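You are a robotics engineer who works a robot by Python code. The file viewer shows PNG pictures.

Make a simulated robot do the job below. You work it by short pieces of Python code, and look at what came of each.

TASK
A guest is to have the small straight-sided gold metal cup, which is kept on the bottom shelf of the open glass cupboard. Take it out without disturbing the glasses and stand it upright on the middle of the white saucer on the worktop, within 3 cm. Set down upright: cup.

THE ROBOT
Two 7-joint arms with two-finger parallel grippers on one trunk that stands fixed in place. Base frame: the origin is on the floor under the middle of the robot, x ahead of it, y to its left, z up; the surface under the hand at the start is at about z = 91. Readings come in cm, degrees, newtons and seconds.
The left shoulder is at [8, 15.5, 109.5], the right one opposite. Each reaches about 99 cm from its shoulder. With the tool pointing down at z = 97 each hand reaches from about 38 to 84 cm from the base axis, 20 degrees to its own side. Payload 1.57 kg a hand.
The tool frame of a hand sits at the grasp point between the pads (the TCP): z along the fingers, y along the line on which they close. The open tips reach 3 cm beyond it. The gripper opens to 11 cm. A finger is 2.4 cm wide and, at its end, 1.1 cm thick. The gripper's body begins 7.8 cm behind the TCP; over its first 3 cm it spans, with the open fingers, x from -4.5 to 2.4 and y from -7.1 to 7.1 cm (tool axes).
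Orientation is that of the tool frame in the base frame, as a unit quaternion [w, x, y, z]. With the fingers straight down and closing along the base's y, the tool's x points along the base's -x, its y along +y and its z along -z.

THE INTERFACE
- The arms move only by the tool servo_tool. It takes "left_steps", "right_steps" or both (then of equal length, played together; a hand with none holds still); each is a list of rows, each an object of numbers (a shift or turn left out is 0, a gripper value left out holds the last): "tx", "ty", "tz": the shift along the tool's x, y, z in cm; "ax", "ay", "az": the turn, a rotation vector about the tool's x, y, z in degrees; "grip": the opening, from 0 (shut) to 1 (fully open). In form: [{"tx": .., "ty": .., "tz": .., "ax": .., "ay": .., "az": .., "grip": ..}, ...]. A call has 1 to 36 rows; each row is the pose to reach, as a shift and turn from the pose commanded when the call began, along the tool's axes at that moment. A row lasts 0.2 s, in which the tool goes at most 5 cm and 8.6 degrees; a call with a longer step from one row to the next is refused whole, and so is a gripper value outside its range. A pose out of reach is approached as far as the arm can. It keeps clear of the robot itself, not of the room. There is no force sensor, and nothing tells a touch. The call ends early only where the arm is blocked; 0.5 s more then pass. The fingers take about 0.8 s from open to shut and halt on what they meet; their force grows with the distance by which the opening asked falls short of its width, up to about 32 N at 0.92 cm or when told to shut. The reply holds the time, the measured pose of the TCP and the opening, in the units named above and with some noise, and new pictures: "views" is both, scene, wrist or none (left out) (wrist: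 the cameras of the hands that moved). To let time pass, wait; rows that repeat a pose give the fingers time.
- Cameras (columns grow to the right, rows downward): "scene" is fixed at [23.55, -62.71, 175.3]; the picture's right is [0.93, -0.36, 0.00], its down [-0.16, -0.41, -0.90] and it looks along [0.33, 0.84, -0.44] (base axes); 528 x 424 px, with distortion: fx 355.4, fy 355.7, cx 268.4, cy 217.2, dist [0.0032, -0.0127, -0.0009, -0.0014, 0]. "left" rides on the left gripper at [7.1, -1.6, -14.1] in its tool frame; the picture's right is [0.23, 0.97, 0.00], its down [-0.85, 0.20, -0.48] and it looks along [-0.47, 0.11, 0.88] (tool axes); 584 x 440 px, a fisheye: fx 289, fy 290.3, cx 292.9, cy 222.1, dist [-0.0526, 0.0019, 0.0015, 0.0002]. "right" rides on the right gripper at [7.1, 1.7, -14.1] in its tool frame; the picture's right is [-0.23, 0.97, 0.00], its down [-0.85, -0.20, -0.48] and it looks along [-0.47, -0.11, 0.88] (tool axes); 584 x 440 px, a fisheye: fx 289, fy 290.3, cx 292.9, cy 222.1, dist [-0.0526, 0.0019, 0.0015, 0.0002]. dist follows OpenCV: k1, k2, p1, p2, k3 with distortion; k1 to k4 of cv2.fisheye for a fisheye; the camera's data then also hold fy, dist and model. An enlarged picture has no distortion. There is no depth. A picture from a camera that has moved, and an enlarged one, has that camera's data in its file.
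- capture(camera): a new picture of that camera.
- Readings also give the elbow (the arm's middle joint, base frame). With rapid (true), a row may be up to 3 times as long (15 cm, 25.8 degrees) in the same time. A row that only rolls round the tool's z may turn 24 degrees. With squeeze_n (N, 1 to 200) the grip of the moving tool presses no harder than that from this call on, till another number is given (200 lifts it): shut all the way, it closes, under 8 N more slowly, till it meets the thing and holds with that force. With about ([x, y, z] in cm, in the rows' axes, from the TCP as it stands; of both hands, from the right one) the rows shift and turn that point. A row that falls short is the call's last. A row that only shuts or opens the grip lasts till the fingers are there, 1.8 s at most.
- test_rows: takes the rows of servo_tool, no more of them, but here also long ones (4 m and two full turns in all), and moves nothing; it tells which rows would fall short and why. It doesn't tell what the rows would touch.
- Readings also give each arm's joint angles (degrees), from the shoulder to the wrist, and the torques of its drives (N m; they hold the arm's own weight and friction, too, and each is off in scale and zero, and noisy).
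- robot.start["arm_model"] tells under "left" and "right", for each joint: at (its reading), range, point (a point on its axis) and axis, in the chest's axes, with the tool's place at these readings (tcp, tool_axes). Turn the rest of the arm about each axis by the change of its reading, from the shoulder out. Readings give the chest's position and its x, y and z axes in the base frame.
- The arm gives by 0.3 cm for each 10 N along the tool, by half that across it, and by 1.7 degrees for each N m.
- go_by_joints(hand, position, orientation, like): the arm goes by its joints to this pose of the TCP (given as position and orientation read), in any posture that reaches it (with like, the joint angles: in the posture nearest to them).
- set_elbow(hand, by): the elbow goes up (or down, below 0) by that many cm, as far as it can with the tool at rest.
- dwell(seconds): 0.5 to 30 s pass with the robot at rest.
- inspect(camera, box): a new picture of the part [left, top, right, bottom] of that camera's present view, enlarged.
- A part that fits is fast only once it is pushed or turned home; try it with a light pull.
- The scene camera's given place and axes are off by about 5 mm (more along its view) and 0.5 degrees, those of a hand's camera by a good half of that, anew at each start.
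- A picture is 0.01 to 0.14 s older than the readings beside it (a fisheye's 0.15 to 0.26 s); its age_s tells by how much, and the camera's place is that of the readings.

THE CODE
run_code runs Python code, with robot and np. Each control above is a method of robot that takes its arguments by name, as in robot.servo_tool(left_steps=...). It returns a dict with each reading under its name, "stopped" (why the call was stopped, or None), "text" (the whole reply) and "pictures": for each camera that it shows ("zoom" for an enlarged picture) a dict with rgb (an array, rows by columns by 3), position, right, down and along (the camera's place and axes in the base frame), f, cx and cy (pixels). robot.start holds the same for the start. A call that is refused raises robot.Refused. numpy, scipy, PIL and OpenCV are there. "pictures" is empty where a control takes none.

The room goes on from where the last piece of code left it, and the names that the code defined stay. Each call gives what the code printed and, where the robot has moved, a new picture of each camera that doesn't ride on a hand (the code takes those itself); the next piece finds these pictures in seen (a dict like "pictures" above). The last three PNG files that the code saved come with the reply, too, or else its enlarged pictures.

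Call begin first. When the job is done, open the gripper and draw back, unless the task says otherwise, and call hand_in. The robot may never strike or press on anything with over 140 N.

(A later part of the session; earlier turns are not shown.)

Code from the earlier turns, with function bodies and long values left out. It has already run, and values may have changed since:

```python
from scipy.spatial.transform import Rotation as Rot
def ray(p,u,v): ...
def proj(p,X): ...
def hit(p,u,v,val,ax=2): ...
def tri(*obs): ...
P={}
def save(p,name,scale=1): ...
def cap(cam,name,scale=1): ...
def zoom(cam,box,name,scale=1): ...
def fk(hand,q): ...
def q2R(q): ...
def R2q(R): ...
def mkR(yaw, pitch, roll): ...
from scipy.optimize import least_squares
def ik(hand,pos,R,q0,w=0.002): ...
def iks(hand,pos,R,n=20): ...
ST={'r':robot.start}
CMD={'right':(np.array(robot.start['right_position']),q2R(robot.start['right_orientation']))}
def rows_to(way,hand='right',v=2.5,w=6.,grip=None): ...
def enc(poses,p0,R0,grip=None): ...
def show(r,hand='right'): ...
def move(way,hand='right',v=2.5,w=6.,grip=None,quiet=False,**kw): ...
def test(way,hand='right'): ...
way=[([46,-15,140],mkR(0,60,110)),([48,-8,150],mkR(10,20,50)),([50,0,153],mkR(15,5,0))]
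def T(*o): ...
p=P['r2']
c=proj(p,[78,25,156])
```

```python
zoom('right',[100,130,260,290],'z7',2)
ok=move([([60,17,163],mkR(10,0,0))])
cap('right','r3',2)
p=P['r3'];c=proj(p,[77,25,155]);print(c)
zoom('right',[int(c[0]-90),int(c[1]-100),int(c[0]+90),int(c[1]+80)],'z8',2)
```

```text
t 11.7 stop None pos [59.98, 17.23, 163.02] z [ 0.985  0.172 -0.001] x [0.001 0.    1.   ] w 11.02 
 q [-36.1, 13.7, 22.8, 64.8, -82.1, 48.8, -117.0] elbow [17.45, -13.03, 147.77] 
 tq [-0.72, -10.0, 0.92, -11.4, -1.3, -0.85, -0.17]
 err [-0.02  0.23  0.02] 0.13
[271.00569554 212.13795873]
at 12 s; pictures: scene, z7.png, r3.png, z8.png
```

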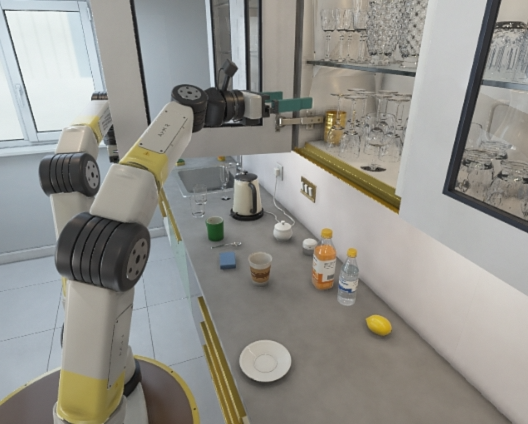

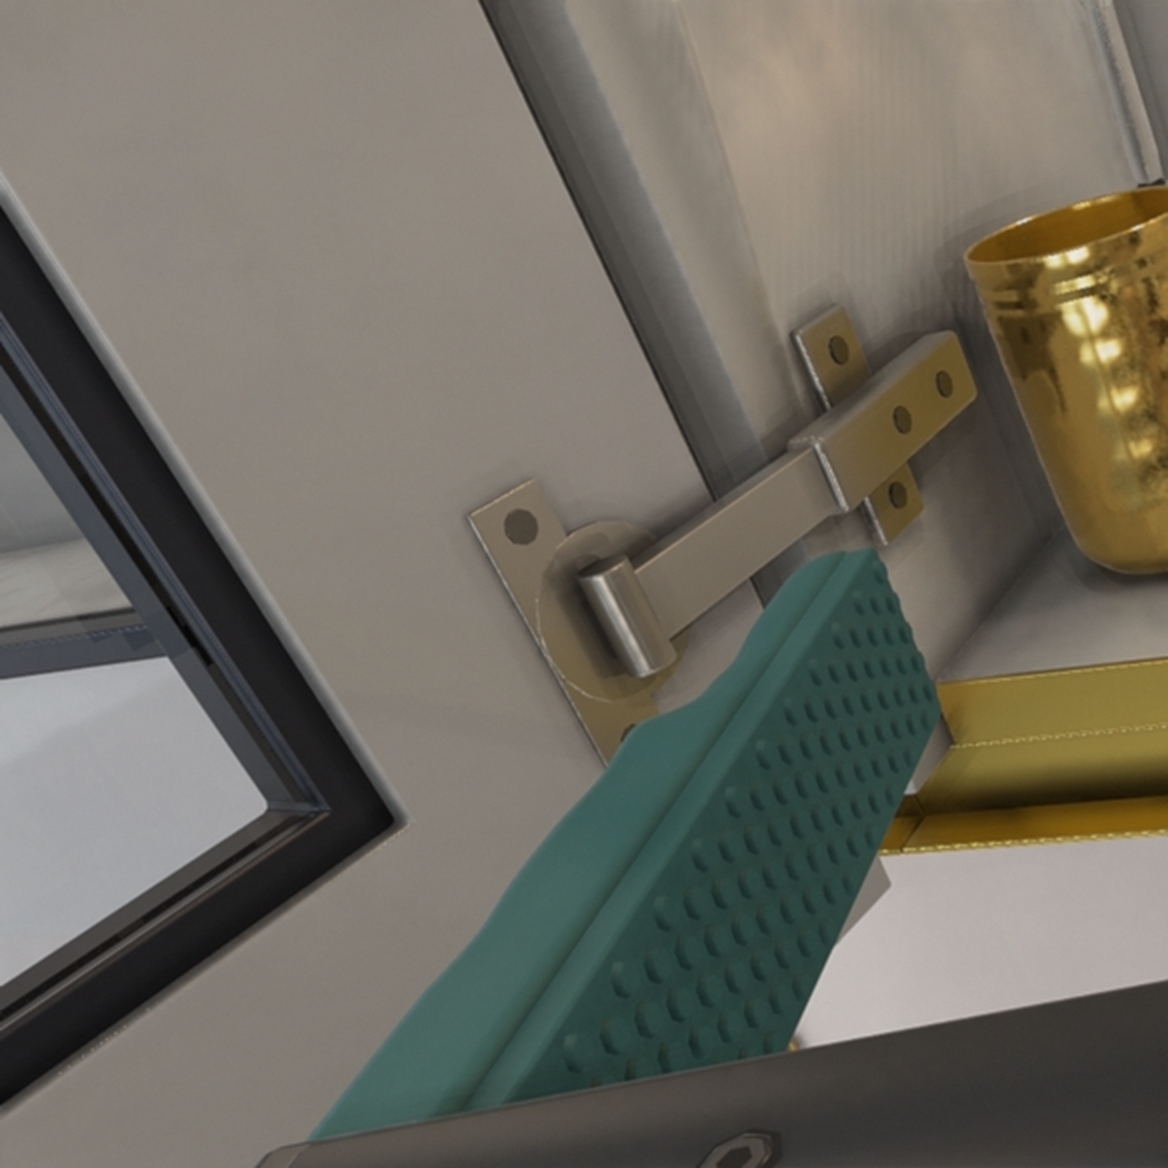

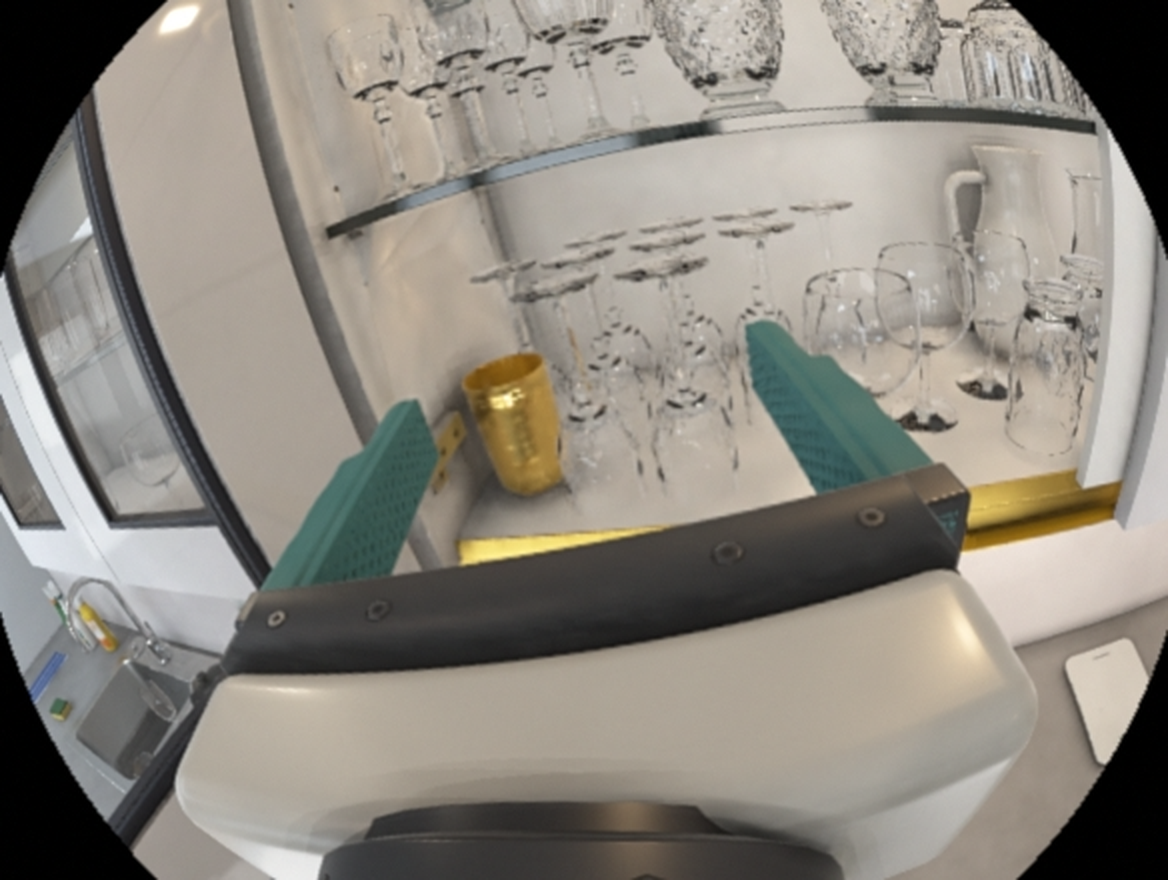

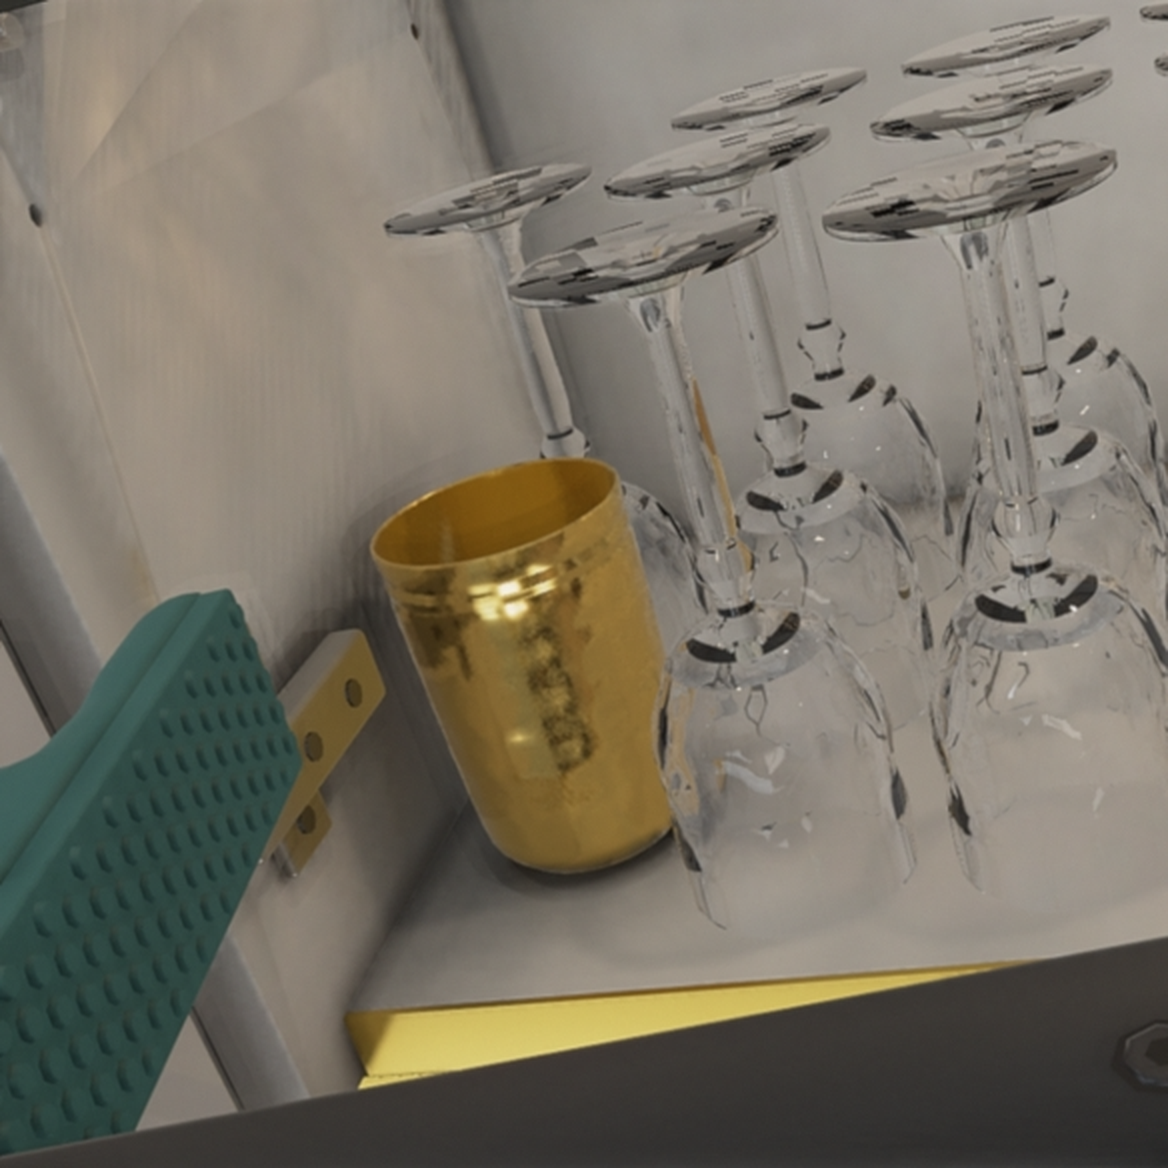

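```python
OBS={
'A':[('z4',301,186),('z5',563,723),('z6',254,789),('z7',838,349),('z1',216,301)],
'B':[('z4',298,269),('z5',615,819),('z6',320,949),('z7',897,495),('z8',306,821),('z1',209,437)],
'C':[('z4',309,232),('z5',608,768),('z6',325,865),('z7',902,419),('z8',313,746),('z1',226,377)],
'D':[('z4',356,228),('z5',645,748),('z6',372,825),('z7',943,383),('z8',353,692),('z1',301,371)],
'doorT':[('z4',88,186),('z5',316,817),('z7',520,527)],
'doorB':[('z4',87,293),('z5',409,948)],
'holeF':[('z5',397,428),('z6',35,276),('z8',35,214)],
'holeB':[('z5',745,375),('z6',465,203),('z8',414,31)],
'shelfc':[('z4',267,373),('z5',654,941),('z8',346,1014)],
'doorglass':[('z5',248,982),('z7',408,824),('z3',711,445)],
'doorcorner':[('z4',176,439),('z5',614,1056),('z7',889,884)],
'G1':[('z4',483,241),('z1',510,385),('z5',831,668),('z6',750,692),('z8',726,573)],
'G2':[('z4',572,268),('z1',653,438),('z5',985,630),('z6',1055,635),('z8',1024,520)],
'G3':[('z6',826,595),('z8',781,440),('z5',927,615)],
'G1foot':[('z1',535,100),('z8',643,256),('z4',499,64)],
'G0foot':[('z1',708,54),('z8',488,199),('z4',605,35)],
'G2foot':[('z1',687,133),('z8',970,191),('z4',593,82)],
'upshelf':[('z5',268,306),('z3',868,228),('r3',330,238),('r2',330,147)],
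'knuckleT':[('z4',107,219),('z5',376,845),('z7',602,567)],
'hingeEndTop':[('z4',385,205),('z5',657,716),('z6',385,769),('z8',360,631)],
}
SC={'s0','z0','z1','z3','z4'}
def corr(n,x):
    p=dict(P[n]); 
    Rc=np.column_stack([p['right'],p['down'],p['along']])
    if n in SC:
        dR=Rot.from_rotvec(np.radians(x[3:6])).as_matrix(); pos=p['position']+x[0:3]; Rn=dR@Rc
    else:
        # mount error, in the tool frame
        Rt=Rc@RM[n].T
        dR=Rot.from_rotvec(np.radians(x[9:12])).as_matrix(); pos=p['position']+Rt@x[6:9]; Rn=Rt@dR@RM[n]
    p['position']=pos;p['right'],p['down'],p['along']=Rn.T
    return p
def camR(p): return np.column_stack([p['right'],p['down'],p['along']])
for n in ['r1','z5','r2','z6','z7','r3','z8']: print(n,P[n]['position'],P[n]['along'],P[n]['f'],P[n]['cx'])
```

```text
r1 [ 37.15  -5.21 161.24] [ 0.7802  0.3192 -0.5379] 289.0 292.9
z5 [ 37.15  -5.21 161.24] [ 0.7802  0.3192 -0.5379] 589.5 620.5
r2 [ 43.53  11.49 164.23] [ 0.835   0.292  -0.4662] 289.0 292.9
z6 [ 43.53  11.49 164.23] [ 0.835   0.292  -0.4662] 872.4 410.6
z7 [ 43.53  11.49 164.23] [ 0.835   0.292  -0.4662] 782.0 673.2
r3 [ 46.43  13.15 170.16] [ 0.8446  0.2603 -0.4679] 289.0 292.9
z8 [ 46.43  13.15 170.16] [ 0.8446  0.2603 -0.4679] 840.8 368.8
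at 12 s; pictures: none, as the robot has not moved
```

```python
def corr(n,x):
    p=dict(P[n]); Rc=camR(p); d=x[0:6] if (n in SC or np.allclose(p['position'],[23.55,-62.71,175.3])) else x[6:12]
    p['position']=p['position']+Rc@d[:3]; Rn=Rc@Rot.from_rotvec(np.radians(d[3:])).as_matrix()
    p['right'],p['down'],p['along']=Rn.T
    return p
def px(u,v): return np.array([u/2-0.25,v/2-0.25])
def BA(OBS):
    names=list(OBS); X0=[tri(*[(P[n],*px(u,v)) for n,u,v in OBS[k]])[0] for k in names]
    views=sorted({n for k in names for n,_,_ in OBS[k]})
    def f(x):
        C={n:corr(n,x) for n in views}; res=[x[:6]/np.array([.5,.5,.8,.5,.5,.5]),x[6:12]/0.3]
        for i,k in enumerate(names):
            for n,u,v in OBS[k]:
                res.append((proj(C[n],x[12+3*i:15+3*i])-px(u,v))/(0.0025*P[n]['f']))
        return np.concatenate(res)
    s=least_squares(f,np.r_[np.zeros(12),np.ravel(X0)],loss='soft_l1')
    x=s.x; print('cam',x[:12].round(2)); j=12; out={}
    cov=np.linalg.inv(s.jac.T@s.jac); sd=np.sqrt(np.diag(cov))
    for i,k in enumerate(names):
        m=2*len(OBS[k]); out[k]=x[12+3*i:15+3*i]; print(k,out[k].round(2),'sd',sd[12+3*i:15+3*i].round(2),'res',np.abs(s.fun[j:j+m]).max().round(1)); j+=m
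    return x[:12],out
XC,PT=BA(OBS)
def fitcirc(obs,c0,r0):
    C={n:corr(n,XC) for n in {o[0] for o in obs}}
    th=np.linspace(0,2*np.pi,721)
    def f(x):
        cir=np.c_[x[0]+x[3]*np.cos(th),x[1]+x[3]*np.sin(th),np.full_like(th,x[2])]
        res=[]
        for n,u,v in obs:
            o,d=ray(C[n],*px(u,v)); w=cir-o
            res.append(np.linalg.norm(np.cross(w,d),axis=1).min())
        return res
    s=least_squares(f,np.r_[c0,r0]); return s.x.round(2),np.round(s.fun,2)
rim=[('z8',371,547),('z8',410,570),('z8',480,562),('z8',560,533),('z8',618,482),('z8',580,458),('z8',500,468),('z8',420,497),
('z6',395,685),('z6',450,688),('z6',550,667),('z6',649,613),('z6',600,604),('z6',500,628),
('z1',372,290),('z1',470,271),('z1',599,297),('z1',450,310),('z5',661,667),('z5',720,660),('z5',730,636)]
print('rim',fitcirc(rim,[79,27,157.3],3.1))
g1b=[('z6',953,1000),('z6',900,1051),('z6',790,1076),('z6',724,1050),('z6',870,957),('z5',870,889),('z5',978,840),('z5',930,875),('z4',403,418),('z4',450,435)]
print('G1 mouth',fitcirc(g1b,[76,21,148.5],2.7))
g1f=[('z8',509,291),('z8',560,306),('z8',777,220),('z8',700,272),('z8',740,207),('z8',600,236),('z1',424,96),('z1',647,105),('z1',530,87),('z5',667,477)]
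print('G1 foot',fitcirc(g1f,[76,21,162],2.7))
```

```text
cam [ 0.15  0.26 -0.07 -0.02  0.86  0.11 -0.06  0.05 -0.2   0.11 -0.22  1.45]
A [ 76.57  33.38 156.52] sd [0.54 0.39 0.36] res 0.4
B [ 76.62  33.47 152.64] sd [0.49 0.38 0.37] res 0.4
C [ 76.54  32.43 154.57] sd [0.48 0.37 0.36] res 0.3
D [ 78.89  32.36 154.6 ] sd [0.5  0.37 0.36] res 0.4
doorT [ 66.52  34.83 156.85] sd [0.55 0.48 0.35] res 0.3
doorB [ 66.49  34.74 152.06] sd [0.88 1.13 0.45] res 0.0
holeF [ 76.84  33.57 166.82] sd [0.58 0.41 0.33] res 1.4
holeB [ 97.51  32.8  166.8 ] sd [0.85 0.46 0.39] res 1.0
shelfc [ 75.65  33.98 147.66] sd [0.5  0.43 0.41] res 0.4
doorglass [ 62.07  36.02 153.29] sd [0.52 0.51 0.37] res 0.4
doorcorner [ 71.1   34.48 144.68] sd [0.57 0.49 0.44] res 0.8
G1 [ 79.54  22.86 155.73] sd [0.47 0.35 0.37] res 1.1
G2 [ 79.59  16.2  155.73] sd [0.42 0.34 0.37] res 3.2
G3 [ 87.58  22.71 155.75] sd [0.58 0.37 0.39] res 1.2
G1foot [ 79.52  22.66 162.93] sd [0.49 0.35 0.35] res 0.3
G0foot [ 89.1   29.   163.09] sd [0.59 0.39 0.38] res 0.5
G2foot [ 79.49  16.01 162.82] sd [0.46 0.33 0.36] res 0.7
upshelf [ 74.18  33.1  170.41] sd [0.55 0.4  0.34] res 2.9
knuckleT [ 67.42  34.37 155.44] sd [0.55 0.48 0.36] res 0.6
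hingeEndTop [ 80.42  32.37 155.46] sd [0.52 0.39 0.37] res 0.3
rim (array([ 82.5 ,  28.89, 157.11,   3.16]), array([0.03, 0.02, 0.01, 0.03, 0.  , 0.03, 0.01, 0.08, 0.  , 0.01, 0.09,
       0.01, 0.01, 0.03, 0.04, 0.01, 0.02, 0.04, 0.  , 0.11, 0.14]))
G1 mouth (array([ 79.62,  22.91, 147.82,   2.84]), array([0.  , 0.17, 0.12, 0.04, 0.06, 0.08, 0.04, 0.04, 0.08, 0.12]))
G1 foot (array([ 73.15,  18.94, 163.14,   6.71]), array([0.3 , 0.36, 0.16, 0.71, 0.27, 0.57, 0.18, 0.18, 0.19, 0.11]))
at 12 s; pictures: none, as the robot has not moved
```

```python
for k,o in OBS.items():
    oo=[(P[n],*px(u,v)) for n,u,v in o if n not in SC]
    if len(oo)>=2: print(k,tri(*oo))
zoom('scene',[205,50,325,145],'z9',2); HP={'z9':ST['r']}
ok=move([([58,15,160],mkR(10,0,0)),([58,17,158],mkR(8,5,80))])
cap('right','r4',1)
p=P['r4'];c=proj(p,[79,28,157]);print(c)
zoom('right',[int(c[0]-90),int(c[1]-90),int(c[0]+90),int(c[1]+90)],'z10',2)
zoom('scene',[205,70,325,165],'z11',2); HP['z11']=ST['r']
```

```text
A (array([ 76.13,  33.25, 156.11]), [0.27, 0.11, 0.16])
B (array([ 76.45,  33.36, 152.21]), [0.35, 0.11, 0.1, 0.23])
C (array([ 76.36,  32.37, 154.17]), [0.33, 0.08, 0.08, 0.23])
D (array([ 78.61,  32.25, 154.25]), [0.34, 0.07, 0.08, 0.26])
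doorT (array([ 66.34,  34.85, 156.22]), [0.25, 0.25])
holeF (array([ 76.14,  33.49, 166.27]), [0.42, 0.09, 0.34])
holeB (array([ 96.29,  32.83, 166.4 ]), [0.33, 0.06, 0.35])
shelfc (array([ 75.72,  33.94, 147.02]), [0.24, 0.24])
doorglass (array([ 62.27,  36.43, 152.44]), [0.21, 0.21])
doorcorner (array([ 71.16,  34.42, 144.02]), [0.13, 0.13])
G1 (array([ 79.1 ,  22.8 , 155.61]), [0.3, 0.02, 0.29])
G2 (array([ 79.44,  16.28, 155.65]), [0.22, 0.11, 0.32])
G3 (array([ 87.17,  22.76, 155.67]), [0.07, 0.21, 0.19])
upshelf (array([ 73.29,  32.92, 169.77]), [0.5, 0.38, 0.12])
knuckleT (array([ 67.34,  34.48, 154.8 ]), [0.25, 0.25])
hingeEndTop (array([ 80.16,  32.34, 155.06]), [0.31, 0.08, 0.24])
t 15.3 stop None pos [57.95, 17.03, 158.11] z [ 0.987  0.14  -0.085] x [ 0.152 -0.974  0.168] w 11.02 
 q [-37.7, 10.5, 21.5, 74.0, -81.4, 52.6, -31.4] elbow [15.48, -14.13, 148.0] 
 tq [-0.85, -9.15, 1.01, -11.68, -1.54, -0.73, -0.14]
 err [-0.05  0.03  0.11] 0.29
[289.53960881 191.89126361]
at 15 s; pictures: scene, r4.png, z10.png, z11.png
```

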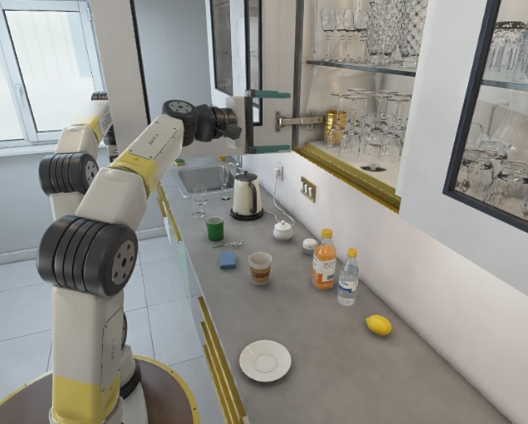

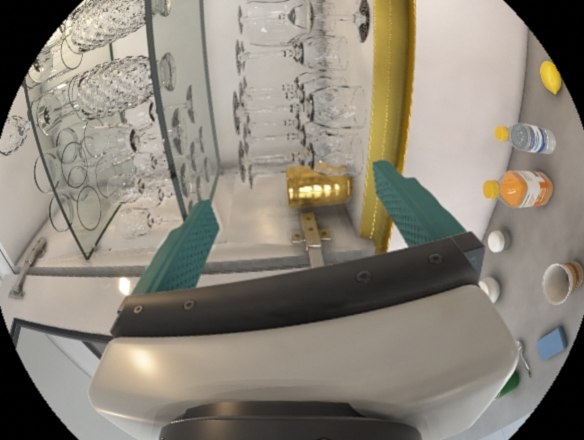

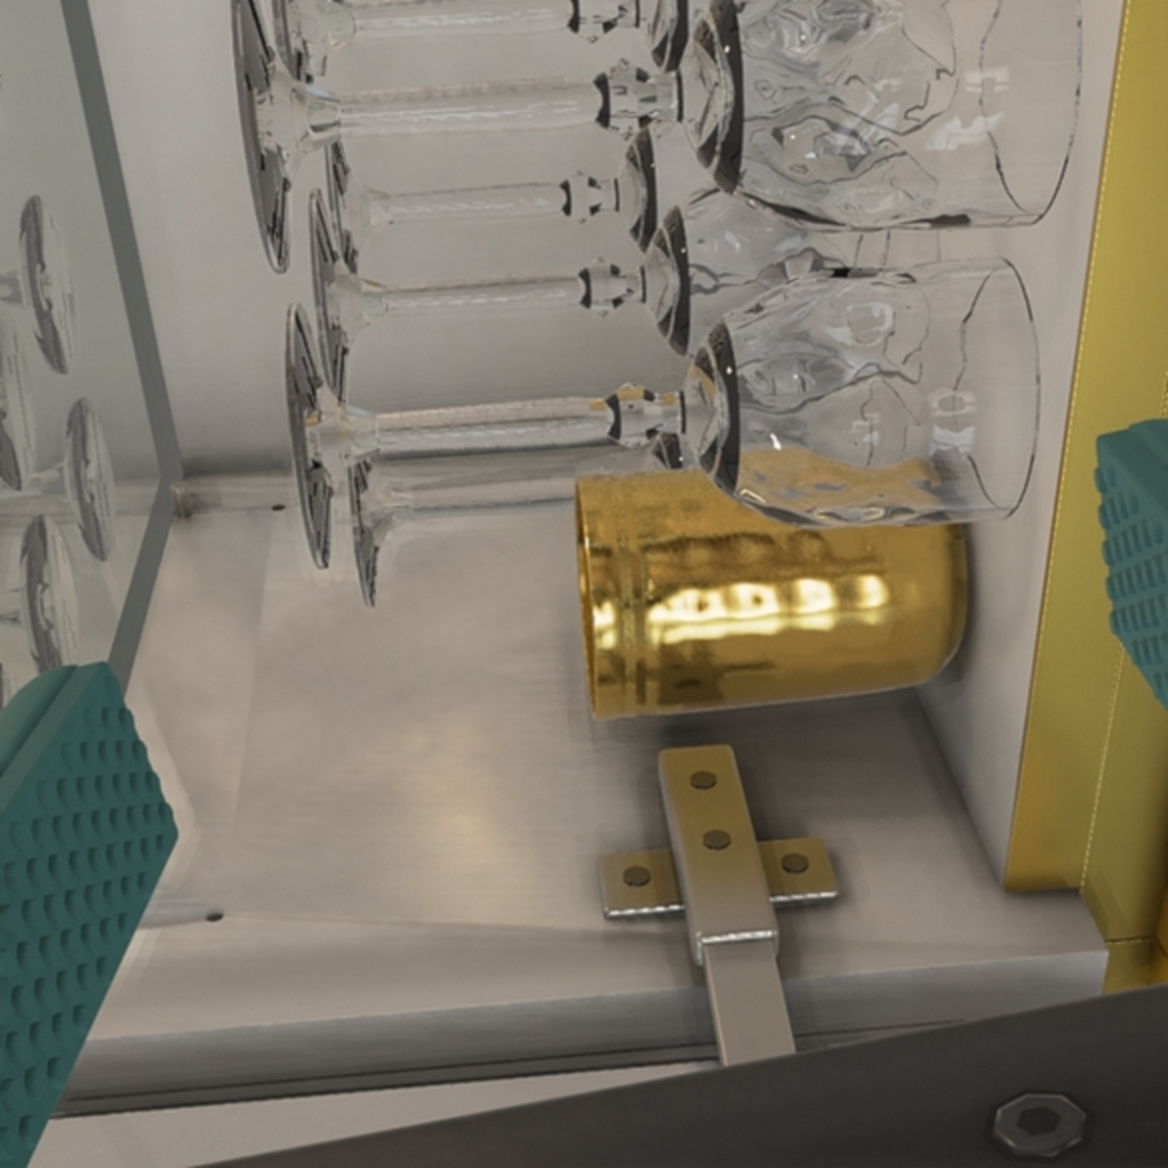

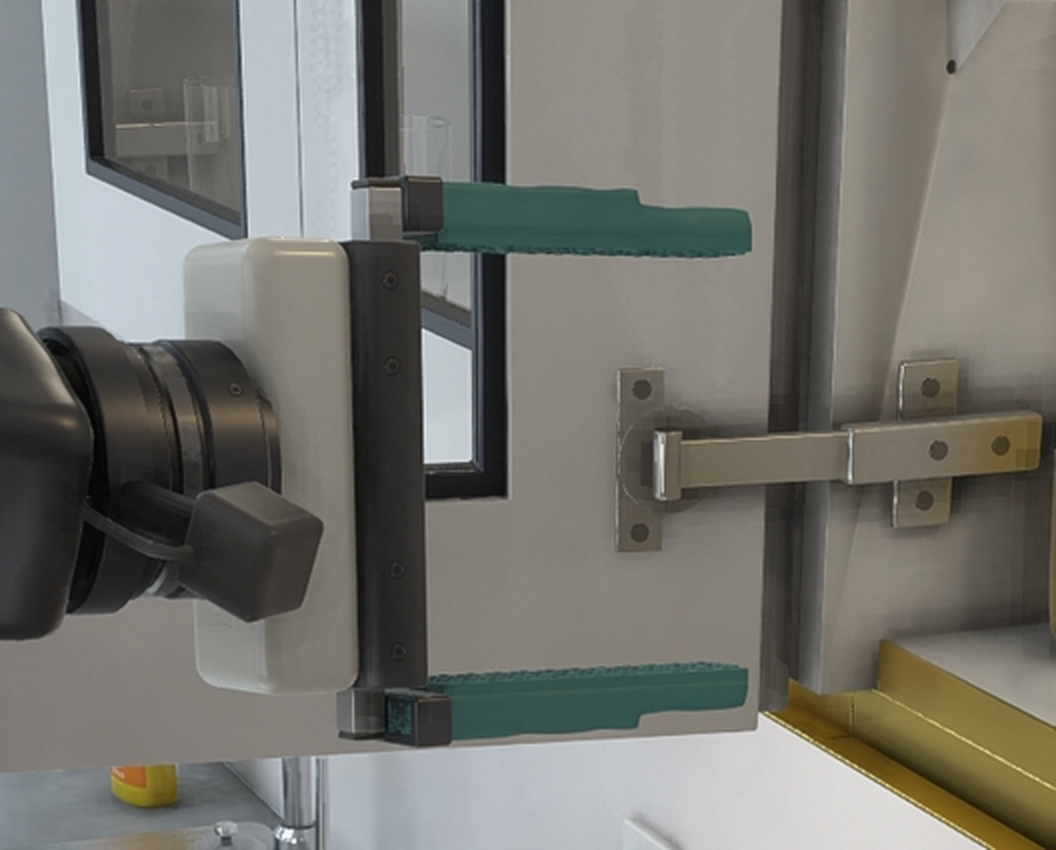

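```python
add={'A':[('z10',637,876),('z11',930,388)],'B':[('z10',794,863),('z11',924,499)],'C':[('z10',716,839),('z11',938,450)],'D':[('z10',703,779),('z11',1000,445)],
'holeF':[('z10',214,916),('z11',951,67)],'holeB':[('z10',279,507)],'shelfc':[('z10',1004,890),('z11',882,640)],'G1':[('z10',636,415)],'G2':[('z10',629,99)],'G3':[('z10',603,287)],
'doorT':[('z11',641,389)],'doorB':[('z11',639,532)],'doorglass':[('z11',508,498)],'doorcorner':[('z11',757,729)]}
for k in add: OBS[k]+=add[k]
SC|={'z9','z11'}
OBS['wallfront']=[('z10',1105,953),('z11',820,694),('z4',218,413),('z5',637,1006)]
XC,PT=BA(OBS)
ok=move([([58,15,160],mkR(10,0,0)),([62,25,160],mkR(3,0,0))],grip=0.0)
cap('right','r5',2)
p=P['r5'];c=proj(p,[80,28,155]);print(c)
zoom('right',[int(c[0]-90),int(c[1]-100),int(c[0]+90),int(c[1]+80)],'z12',2)
zoom('scene',[195,50,315,145],'z13',2); HP['z13']=ST['r']; SC|={'z13'}
```

```text
cam [ 0.2   0.36 -0.52  0.11  0.58  0.21  0.02 -0.14 -0.5  -0.11 -0.57  1.45]
A [ 76.06  33.28 156.82] sd [0.64 0.27 0.09] res 0.5
B [ 76.13  33.42 152.96] sd [0.62 0.24 0.11] res 1.0
C [ 76.06  32.38 154.87] sd [0.61 0.22 0.09] res 0.6
D [ 78.45  32.35 154.88] sd [0.62 0.22 0.09] res 0.5
doorT [ 65.98  34.57 157.19] sd [0.64 0.4  0.13] res 0.4
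doorB [ 65.95  34.52 152.43] sd [0.79 0.87 0.24] res 0.0
holeF [ 76.33  33.4  167.07] sd [0.64 0.26 0.09] res 1.6
holeB [ 97.76  33.14 166.97] sd [1.16 0.42 0.1 ] res 1.6
shelfc [ 75.12  33.99 148.02] sd [0.63 0.28 0.16] res 2.7
doorglass [ 61.58  35.76 153.67] sd [0.63 0.45 0.18] res 0.4
doorcorner [ 70.52  34.32 145.09] sd [0.66 0.38 0.23] res 0.7
G1 [ 79.28  22.9  155.92] sd [0.6  0.17 0.1 ] res 1.4
G2 [ 79.38  16.27 155.84] sd [0.58 0.15 0.14] res 3.0
G3 [ 87.38  22.85 155.9 ] sd [0.69 0.19 0.12] res 1.4
G1foot [ 79.19  22.68 163.16] sd [0.62 0.18 0.11] res 0.2
G0foot [ 88.79  29.09 163.31] sd [0.72 0.24 0.13] res 0.4
G2foot [ 79.22  16.05 163.03] sd [0.59 0.14 0.12] res 0.7
upshelf [ 73.77  33.   170.65] sd [0.67 0.32 0.13] res 2.8
knuckleT [ 66.89  34.15 155.78] sd [0.66 0.42 0.15] res 0.6
hingeEndTop [ 80.    32.38 155.72] sd [0.65 0.26 0.12] res 0.5
wallfront [ 73.24  34.96 146.04] sd [0.82 0.65 0.27] res 2.4
t 19.6 stop None pos [62.19, 25.11, 160.02] z [ 0.999  0.052 -0.003] x [ 0.003 -0.001  1.   ] w 0.0 
 q [-47.4, 29.6, 21.1, 48.6, -92.5, 61.6, -114.3] elbow [22.43, -3.28, 144.07] 
 tq [-1.21, -13.53, 0.84, -11.06, -1.67, -0.81, -0.18]
 err [0.19 0.11 0.02] 0.18
[287.2471849  186.93153549]
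at 20 s; pictures: scene, r5.png, z12.png, z13.png
```

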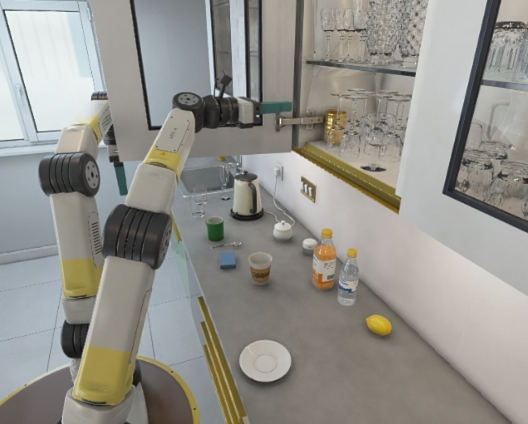

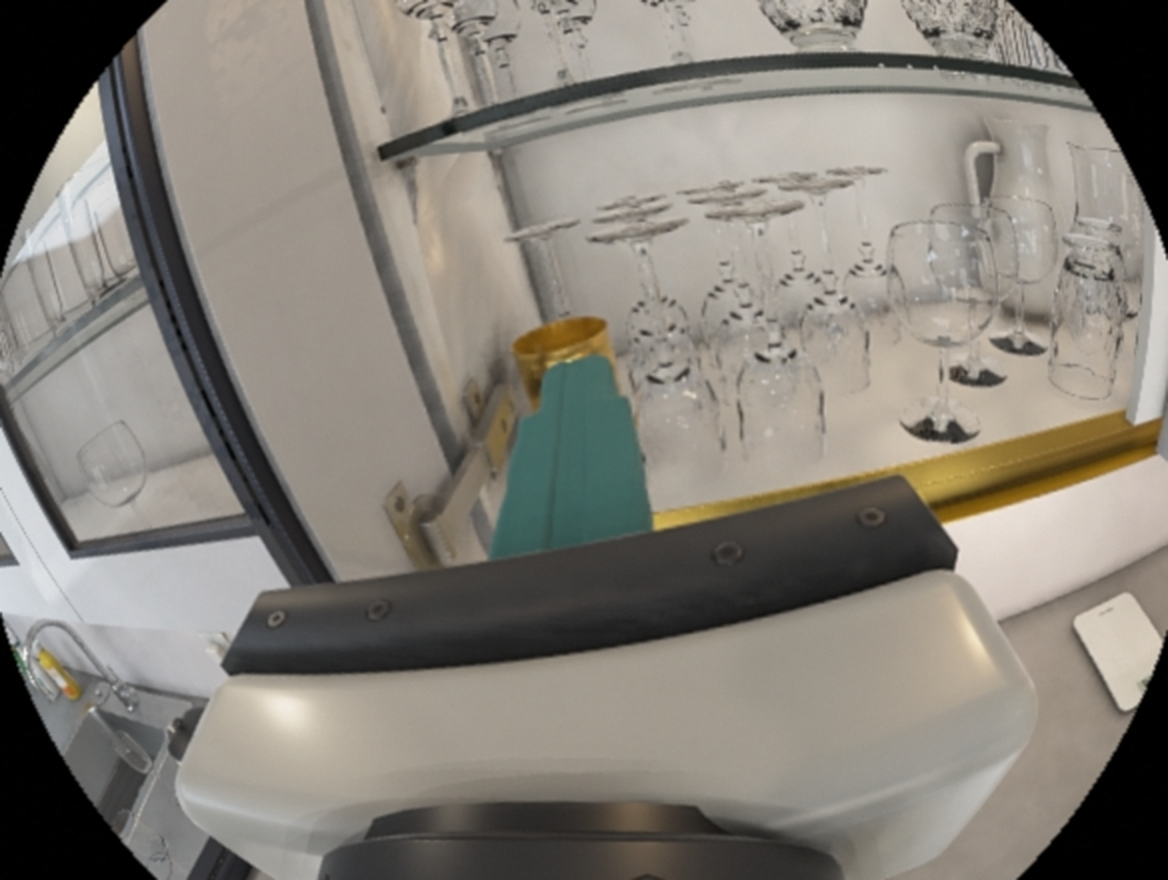

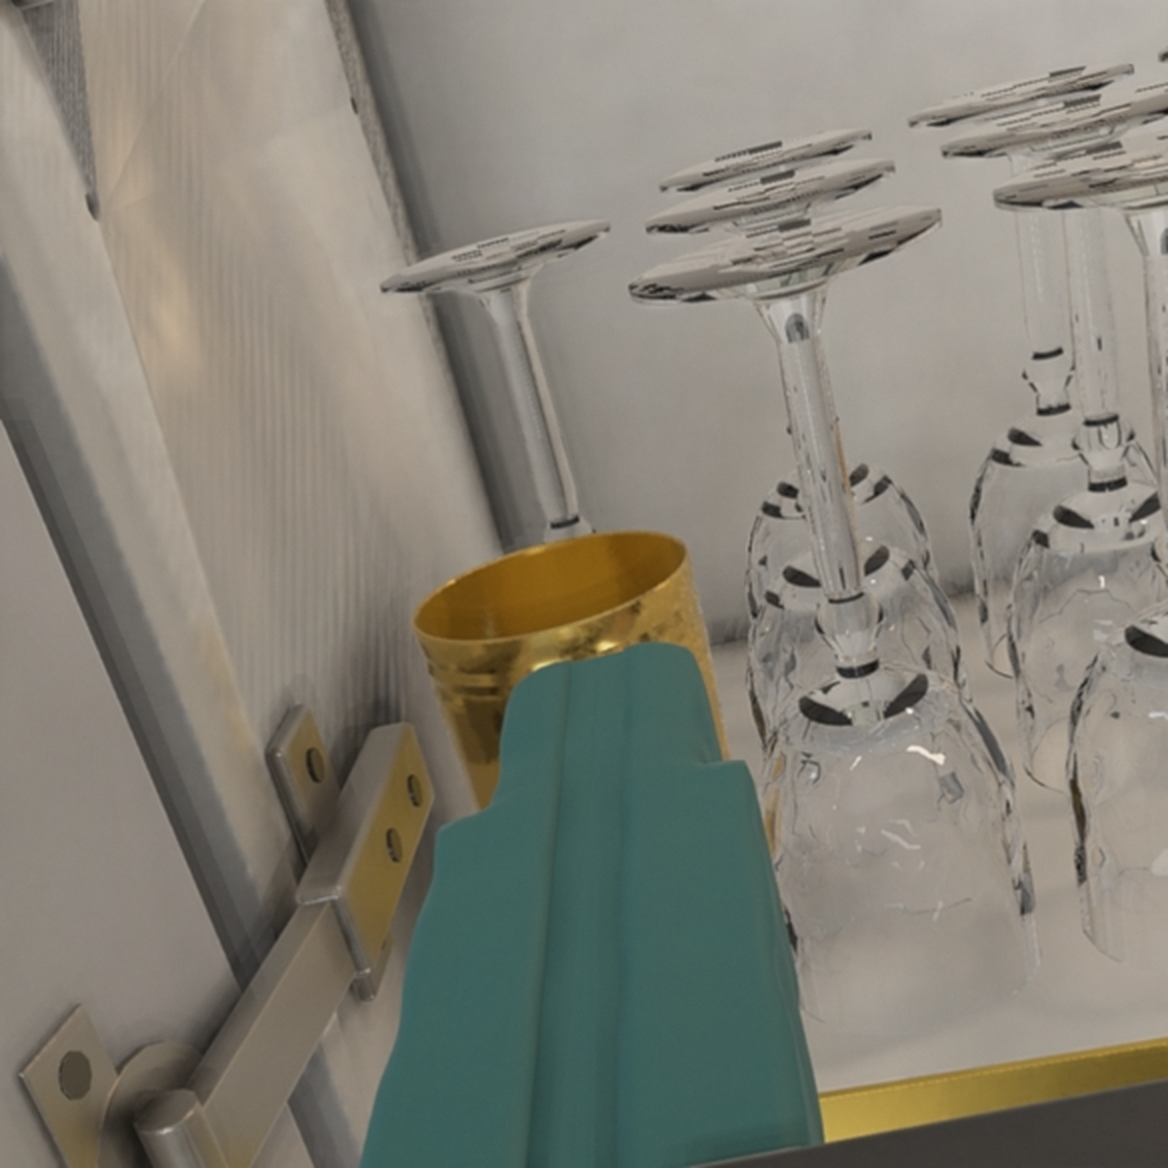

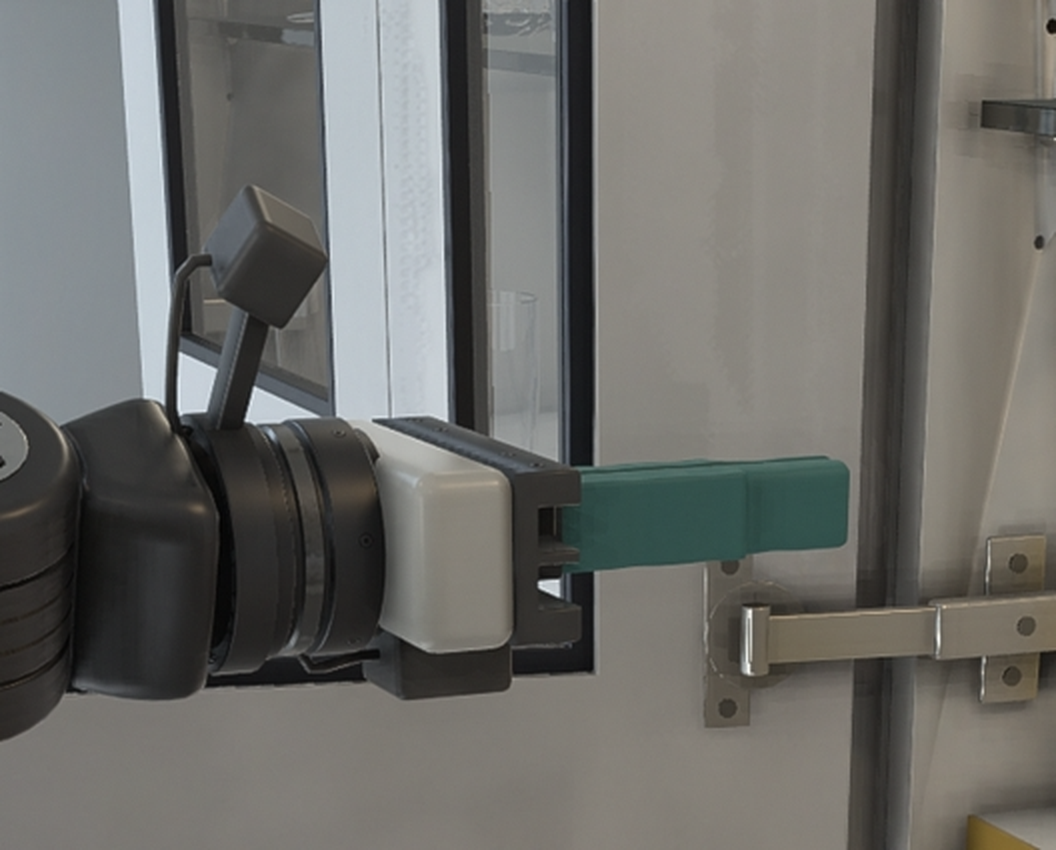

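```python
add={'A':[('z12',315,765),('z13',1017,563)],'B':[('z13',1011,676)],'C':[('z12',394,845),('z13',1026,625)],'D':[('z12',414,790)],
'holeF':[('z12',93,206),('z13',1039,242)],'holeB':[('z12',354,106)],'G1':[('z12',849,627)],'doorT':[('z12',75,1075)],'doorB':[('z13',727,708)],'doorglass':[('z13',594,672)],
'G1foot':[('z12',786,253)],'G0foot':[('z12',495,256)],'knuckleT':[('z12',166,1110),('z13',755,606)],'hingeEndTop':[('z12',411,724)],'upshelf':[('z13',981,127),('r5',382,160)]}
for k in add: OBS[k]+=add[k]
OBS['upshelf']=[o for o in OBS['upshelf'] if o[0]!='z3']
OBS['G2']=[o for o in OBS['G2'] if o[0]!='z5']
GR={'r1':0,'z5':0,'r2':1,'z6':1,'z7':1,'r3':2,'z8':2,'r4':3,'z10':3,'r5':4,'z12':4}
POSE={2:HP['z9'],3:HP['z11'],4:HP['z13']}
def tool(r): return np.array(r['right_position']),q2R(r['right_orientation'])
tp,tR=tool(HP['z13']); CAMp=tR.T@(P['r5']['position']-tp); CAMR=tR.T@camR(P['r5']); print(CAMp,CAMR.T)
def toolof(n):
    R=camR(P[n])@CAMR.T; return P[n]['position']-R@CAMp,R
def corr(n,x):
    p=dict(P[n]); Rc=camR(p)
    if np.allclose(p['position'],[23.55,-62.71,175.3]):
        d=x[:6]; pos=p['position']+Rc@d[:3]; Rn=Rc@Rot.from_rotvec(np.radians(d[3:])).as_matrix()
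    else:
        d=x[6:12]; t,R=toolof(n)
        if n in GR and 12+6*GR[n]<len(x):
            e=x[12+6*GR[n]:18+6*GR[n]]; t=t+e[:3]; R=R@Rot.from_rotvec(np.radians(e[3:])).as_matrix()
        Rc=R@CAMR; pos=t+R@CAMp+Rc@d[:3]; Rn=Rc@Rot.from_rotvec(np.radians(d[3:])).as_matrix()
    p['position']=pos;p['right'],p['down'],p['along']=Rn.T
    return p
def toolc(n,x):
    t,R=toolof(n)
    if n in GR and 12+6*GR[n]<len(x):
        e=x[12+6*GR[n]:18+6*GR[n]]; t=t+e[:3]; R=R@Rot.from_rotvec(np.radians(e[3:])).as_matrix()
    return t,R
def BA(OBS,quiet=False):
    names=list(OBS); X0=[tri(*[(P[n],*px(u,v)) for n,u,v in OBS[k]])[0] for k in names]
    views=sorted({n for k in names for n,_,_ in OBS[k]}|{'r5','z11','z12','z13'}); G=max(GR.values())+1; N=12+6*G
    def f(x):
        xc=x[:N];C={n:corr(n,xc) for n in views}; res=[x[:6]/np.array([.5,.5,.8,.5,.5,.5]),x[6:12]/0.3,x[12:N]/np.tile([.08,.08,.08,.15,.15,.15],G)]
        for i,k in enumerate(names):
            for n,u,v in OBS[k]:
                res.append((proj(C[n],x[N+3*i:N+3+3*i])-px(u,v))/(0.002*P[n]['f']))
        a,c,b=x[-3:]
        S=np.array([[2.4,-a,b],[2.4,-c,b],[2.4,c,b],[2.4,a,b]])
        t,R=toolc('r5',xc)
        for s_,uv in zip(S,[(276,619),(377,609),(728,552),(871,516)]): res.append((proj(C['r5'],t+R@s_)-px(*uv))/1.5)
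        res.append((proj(C['z12'],t+R@np.array([1.1,0,2.95]))-px(601,654))/5)
        res.append((proj(C['z13'],t+R@np.array([0,1.05,3.0]))-px(849,504))/2)
        t,R=toolc('r4',xc)
        for s_,uv in zip(S,[(390,279),(392,365),(397,569),(398,651)]): res.append((proj(C['z11'],t+R@s_)-px(*uv))/1.5)
        return np.concatenate(res)
    s=least_squares(f,np.r_[np.zeros(N),np.ravel(X0),4.6,2.6,-8.7],loss='soft_l1')
    x=s.x; print('cam',x[:12].round(2),'screws',x[-3:].round(2),'\n',x[12:N].reshape(-1,6).round(2),'\n toolres',s.fun[-20:].round(1)); j=N; out={}
    cov=np.linalg.inv(s.jac.T@s.jac); sd=np.sqrt(np.diag(cov))
    for i,k in enumerate(names):
        m=2*len(OBS[k]); out[k]=x[N+3*i:N+3+3*i]
        if not quiet: print(k,out[k].round(2),'sd',sd[N+3*i:N+3+3*i].round(2),'res',np.abs(s.fun[j:j+m]).max().round(1))
        j+=m
    return x[:N],out
XC,PT=BA(OBS)
rim+=[('z12',414,620),('z12',470,640),('z12',600,618),('z12',686,548),('z12',630,531),('z12',500,558),('z10',596,717),('z10',577,477)]
print('rim',fitcirc(rim,[82,29,157.3],3.1))
print('G1 mouth',fitcirc(g1b+[('z10',1040,390),('z10',1005,258),('z10',1005,518),('z10',960,370)],[79.3,22.9,148],2.7))
g1f+=[('z12',629,291),('z12',941,216),('z12',700,262),('z12',900,206),('z10',293,305),('z10',324,567)]
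print('G1 foot',fitcirc(g1f,[79.3,22.8,163.2],2.7))
```

```text
[  7.29318472   1.64577383 -14.08628713] [[-2.28551367e-01  9.73473114e-01  6.46815776e-04]
 [-8.54240659e-01 -2.00320221e-01 -4.79736047e-01]
 [-4.66918405e-01 -1.10237302e-01  8.77406377e-01]]
cam [ 0.08  0.4  -0.12 -0.05  0.61 -0.1   0.19 -0.   -0.22 -0.11 -0.34  0.19] screws [ 4.57  2.52 -8.64] 
 [[ 0.04  0.    0.03 -0.05 -0.1   1.  ]
 [-0.   -0.03  0.03 -0.06  0.05 -0.03]
 [-0.08  0.04 -0.1   0.11 -0.04  0.05]
 [ 0.11 -0.12 -0.01  0.04  0.07 -0.38]
 [-0.05  0.09  0.01  0.01  0.01  0.02]] 
 toolres [ 0.2 -0.3  0.1  0.  -0.  -0.1  0.3  0.2  0.1  1.   0.3  1.2 -0.   0.1
 -0.1 -0.1 -0.2  0.1  0.1 -0. ]
A [ 75.54  32.81 156.48] sd [0.22 0.17 0.11] res 0.6
B [ 75.52  32.8  152.71] sd [0.24 0.2  0.13] res 0.5
C [ 75.48  31.84 154.59] sd [0.21 0.16 0.11] res 0.4
D [ 77.86  31.85 154.6 ] sd [0.23 0.17 0.12] res 0.4
doorT [ 65.34  33.69 156.89] sd [0.19 0.17 0.11] res 0.2
doorB [ 65.34  33.64 152.24] sd [0.41 0.6  0.19] res 0.1
holeF [ 75.89  33.23 166.54] sd [0.22 0.17 0.11] res 0.7
holeB [ 97.21  33.21 166.57] sd [0.49 0.24 0.15] res 1.0
shelfc [ 74.5   33.25 147.87] sd [0.27 0.25 0.16] res 1.6
doorglass [ 60.85  34.46 153.53] sd [0.25 0.33 0.15] res 0.6
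doorcorner [ 69.8   33.3  145.13] sd [0.28 0.28 0.19] res 0.3
G1 [ 78.76  22.64 155.78] sd [0.22 0.13 0.1 ] res 0.7
G2 [ 79.    16.18 155.7 ] sd [0.26 0.12 0.11] res 2.9
G3 [ 86.84  22.66 155.8 ] sd [0.41 0.18 0.13] res 0.7
G1foot [ 78.68  22.54 162.87] sd [0.24 0.13 0.11] res 0.6
G0foot [ 88.38  29.1  162.91] sd [0.31 0.18 0.13] res 0.2
G2foot [ 78.87  16.08 162.82] sd [0.25 0.12 0.12] res 0.3
upshelf [ 73.51  33.01 170.09] sd [0.24 0.18 0.12] res 0.5
knuckleT [ 66.16  33.18 155.56] sd [0.19 0.16 0.12] res 0.5
hingeEndTop [ 79.38  31.92 155.44] sd [0.25 0.18 0.13] res 0.4
wallfront [ 72.35  33.69 146.06] sd [0.44 0.46 0.23] res 0.9
rim (array([ 81.64,  28.68, 157.04,   3.07]), array([0.02, 0.04, 0.04, 0.03, 0.01, 0.01, 0.01, 0.03, 0.01, 0.03, 0.04,
       0.02, 0.08, 0.06, 0.01, 0.04, 0.02, 0.03, 0.01, 0.11, 0.14, 0.04,
       0.06, 0.04, 0.06, 0.  , 0.01, 0.02, 0.04]))
G1 mouth (array([ 78.86,  22.66, 147.94,   2.82]), array([0.03, 0.03, 0.03, 0.1 , 0.2 , 0.03, 0.07, 0.01, 0.  , 0.  , 0.16,
       0.02, 0.08, 0.04]))
G1 foot (array([ 78.75,  22.59, 162.87,   2.78]), array([0.01, 0.04, 0.05, 0.01, 0.06, 0.05, 0.02, 0.01, 0.02, 0.05, 0.  ,
       0.  , 0.13, 0.07, 0.01, 0.  ]))
at 20 s; pictures: none, as the robot has not moved
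```

```python
def prof(n,pts,c):
    C=corr(n,XC); out=[]
    for u,v in pts:
        o,d=ray(C,*px(u,v)); t=((np.array(c)-o[:2])@d[:2])/(d[:2]@d[:2]); X=o+t*d
        out.append((round(X[2],1),round(float(np.linalg.norm(X[:2]-c)),2)))
    print(n,[(float(a),b) for a,b in out])
CUP=np.array([81.64,28.68]);G1=np.array([78.78,22.62])
prof('z10',[(610,717),(700,710),(800,699),(900,688),(935,680),(955,660)],CUP)
prof('z10',[(590,477),(700,472)],CUP)
prof('z6',[(400,703),(430,785),(470,890),(510,985),(525,1010),(655,630),(690,780)],CUP)
prof('z1',[(372,305),(366,400),(361,500),(361,590),(598,310),(585,450)],CUP)
prof('z10',[(1005,518),(900,526),(820,525),(780,517),(735,492),(700,460),(1005,258),(900,266),(840,269),(790,283),(725,322),(690,370)],G1)
prof('z10',[(450,409),(450,452),(560,402),(560,445),(634,385),(640,447),(360,410),(365,463)],G1)
move([([58,15,160],mkR(10,0,0))],grip=0.6)
robot.dwell(seconds=0.6)
zoom('scene',[195,60,315,155],'z14',2); HP['z14']=ST['r']
move([([58,15,160],mkR(10,0,-45))])
robot.dwell(seconds=0.6)
zoom('scene',[195,60,315,155],'z15',2); HP['z15']=ST['r']
```

```text
z10 [(156.7, 3.04), (154.4, 3.06), (151.8, 3.0), (149.2, 2.95), (148.3, 2.82), (147.8, 2.36)]
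z10 [(156.7, 2.96), (153.9, 2.86)]
z6 [(156.7, 3.08), (154.7, 3.06), (152.0, 3.01), (149.3, 2.86), (148.6, 2.72), (156.6, 3.07), (153.0, 2.9)]
z1 [(156.6, 3.02), (154.0, 2.99), (151.2, 2.92), (148.7, 2.73), (156.7, 3.1), (152.9, 3.13)]
z10 [(147.8, 2.87), (150.2, 2.85), (151.9, 2.69), (152.8, 2.44), (153.8, 1.83), (154.5, 1.08), (147.7, 2.65), (149.9, 2.65), (151.2, 2.68), (152.3, 2.47), (153.8, 1.77), (154.6, 0.83)]
z10 [(159.8, 0.41), (159.9, 0.49), (157.4, 0.38), (157.5, 0.52), (155.8, 0.61), (155.8, 0.7), (161.7, 0.54), (161.7, 0.58)]
t 21.6 stop None pos [57.88, 14.9, 160.01] z [0.985 0.173 0.007] x [-0.007 -0.005  1.   ] w 6.55 
 q [-35.1, 6.6, 20.2, 78.2, -85.1, 45.5, -107.8] elbow [13.65, -15.83, 148.49] 
 tq [-0.36, -7.69, 0.93, -12.52, -1.2, -0.67, -0.21]
 err [-0.12 -0.1   0.01] 0.47
t 24.2 stop None pos [57.92, 14.95, 160.08] z [0.985 0.171 0.005] x [-0.125  0.696  0.707] w 6.55 
 q [-34.8, 6.8, 20.6, 77.8, -84.8, 45.7, -153.5] elbow [13.9, -15.69, 148.39] 
 tq [-0.22, -8.44, 0.8, -11.97, -1.27, -0.63, -0.15]
 err [-0.08 -0.05  0.08] 0.33
at 25 s; pictures: scene, z14.png, z15.png
```

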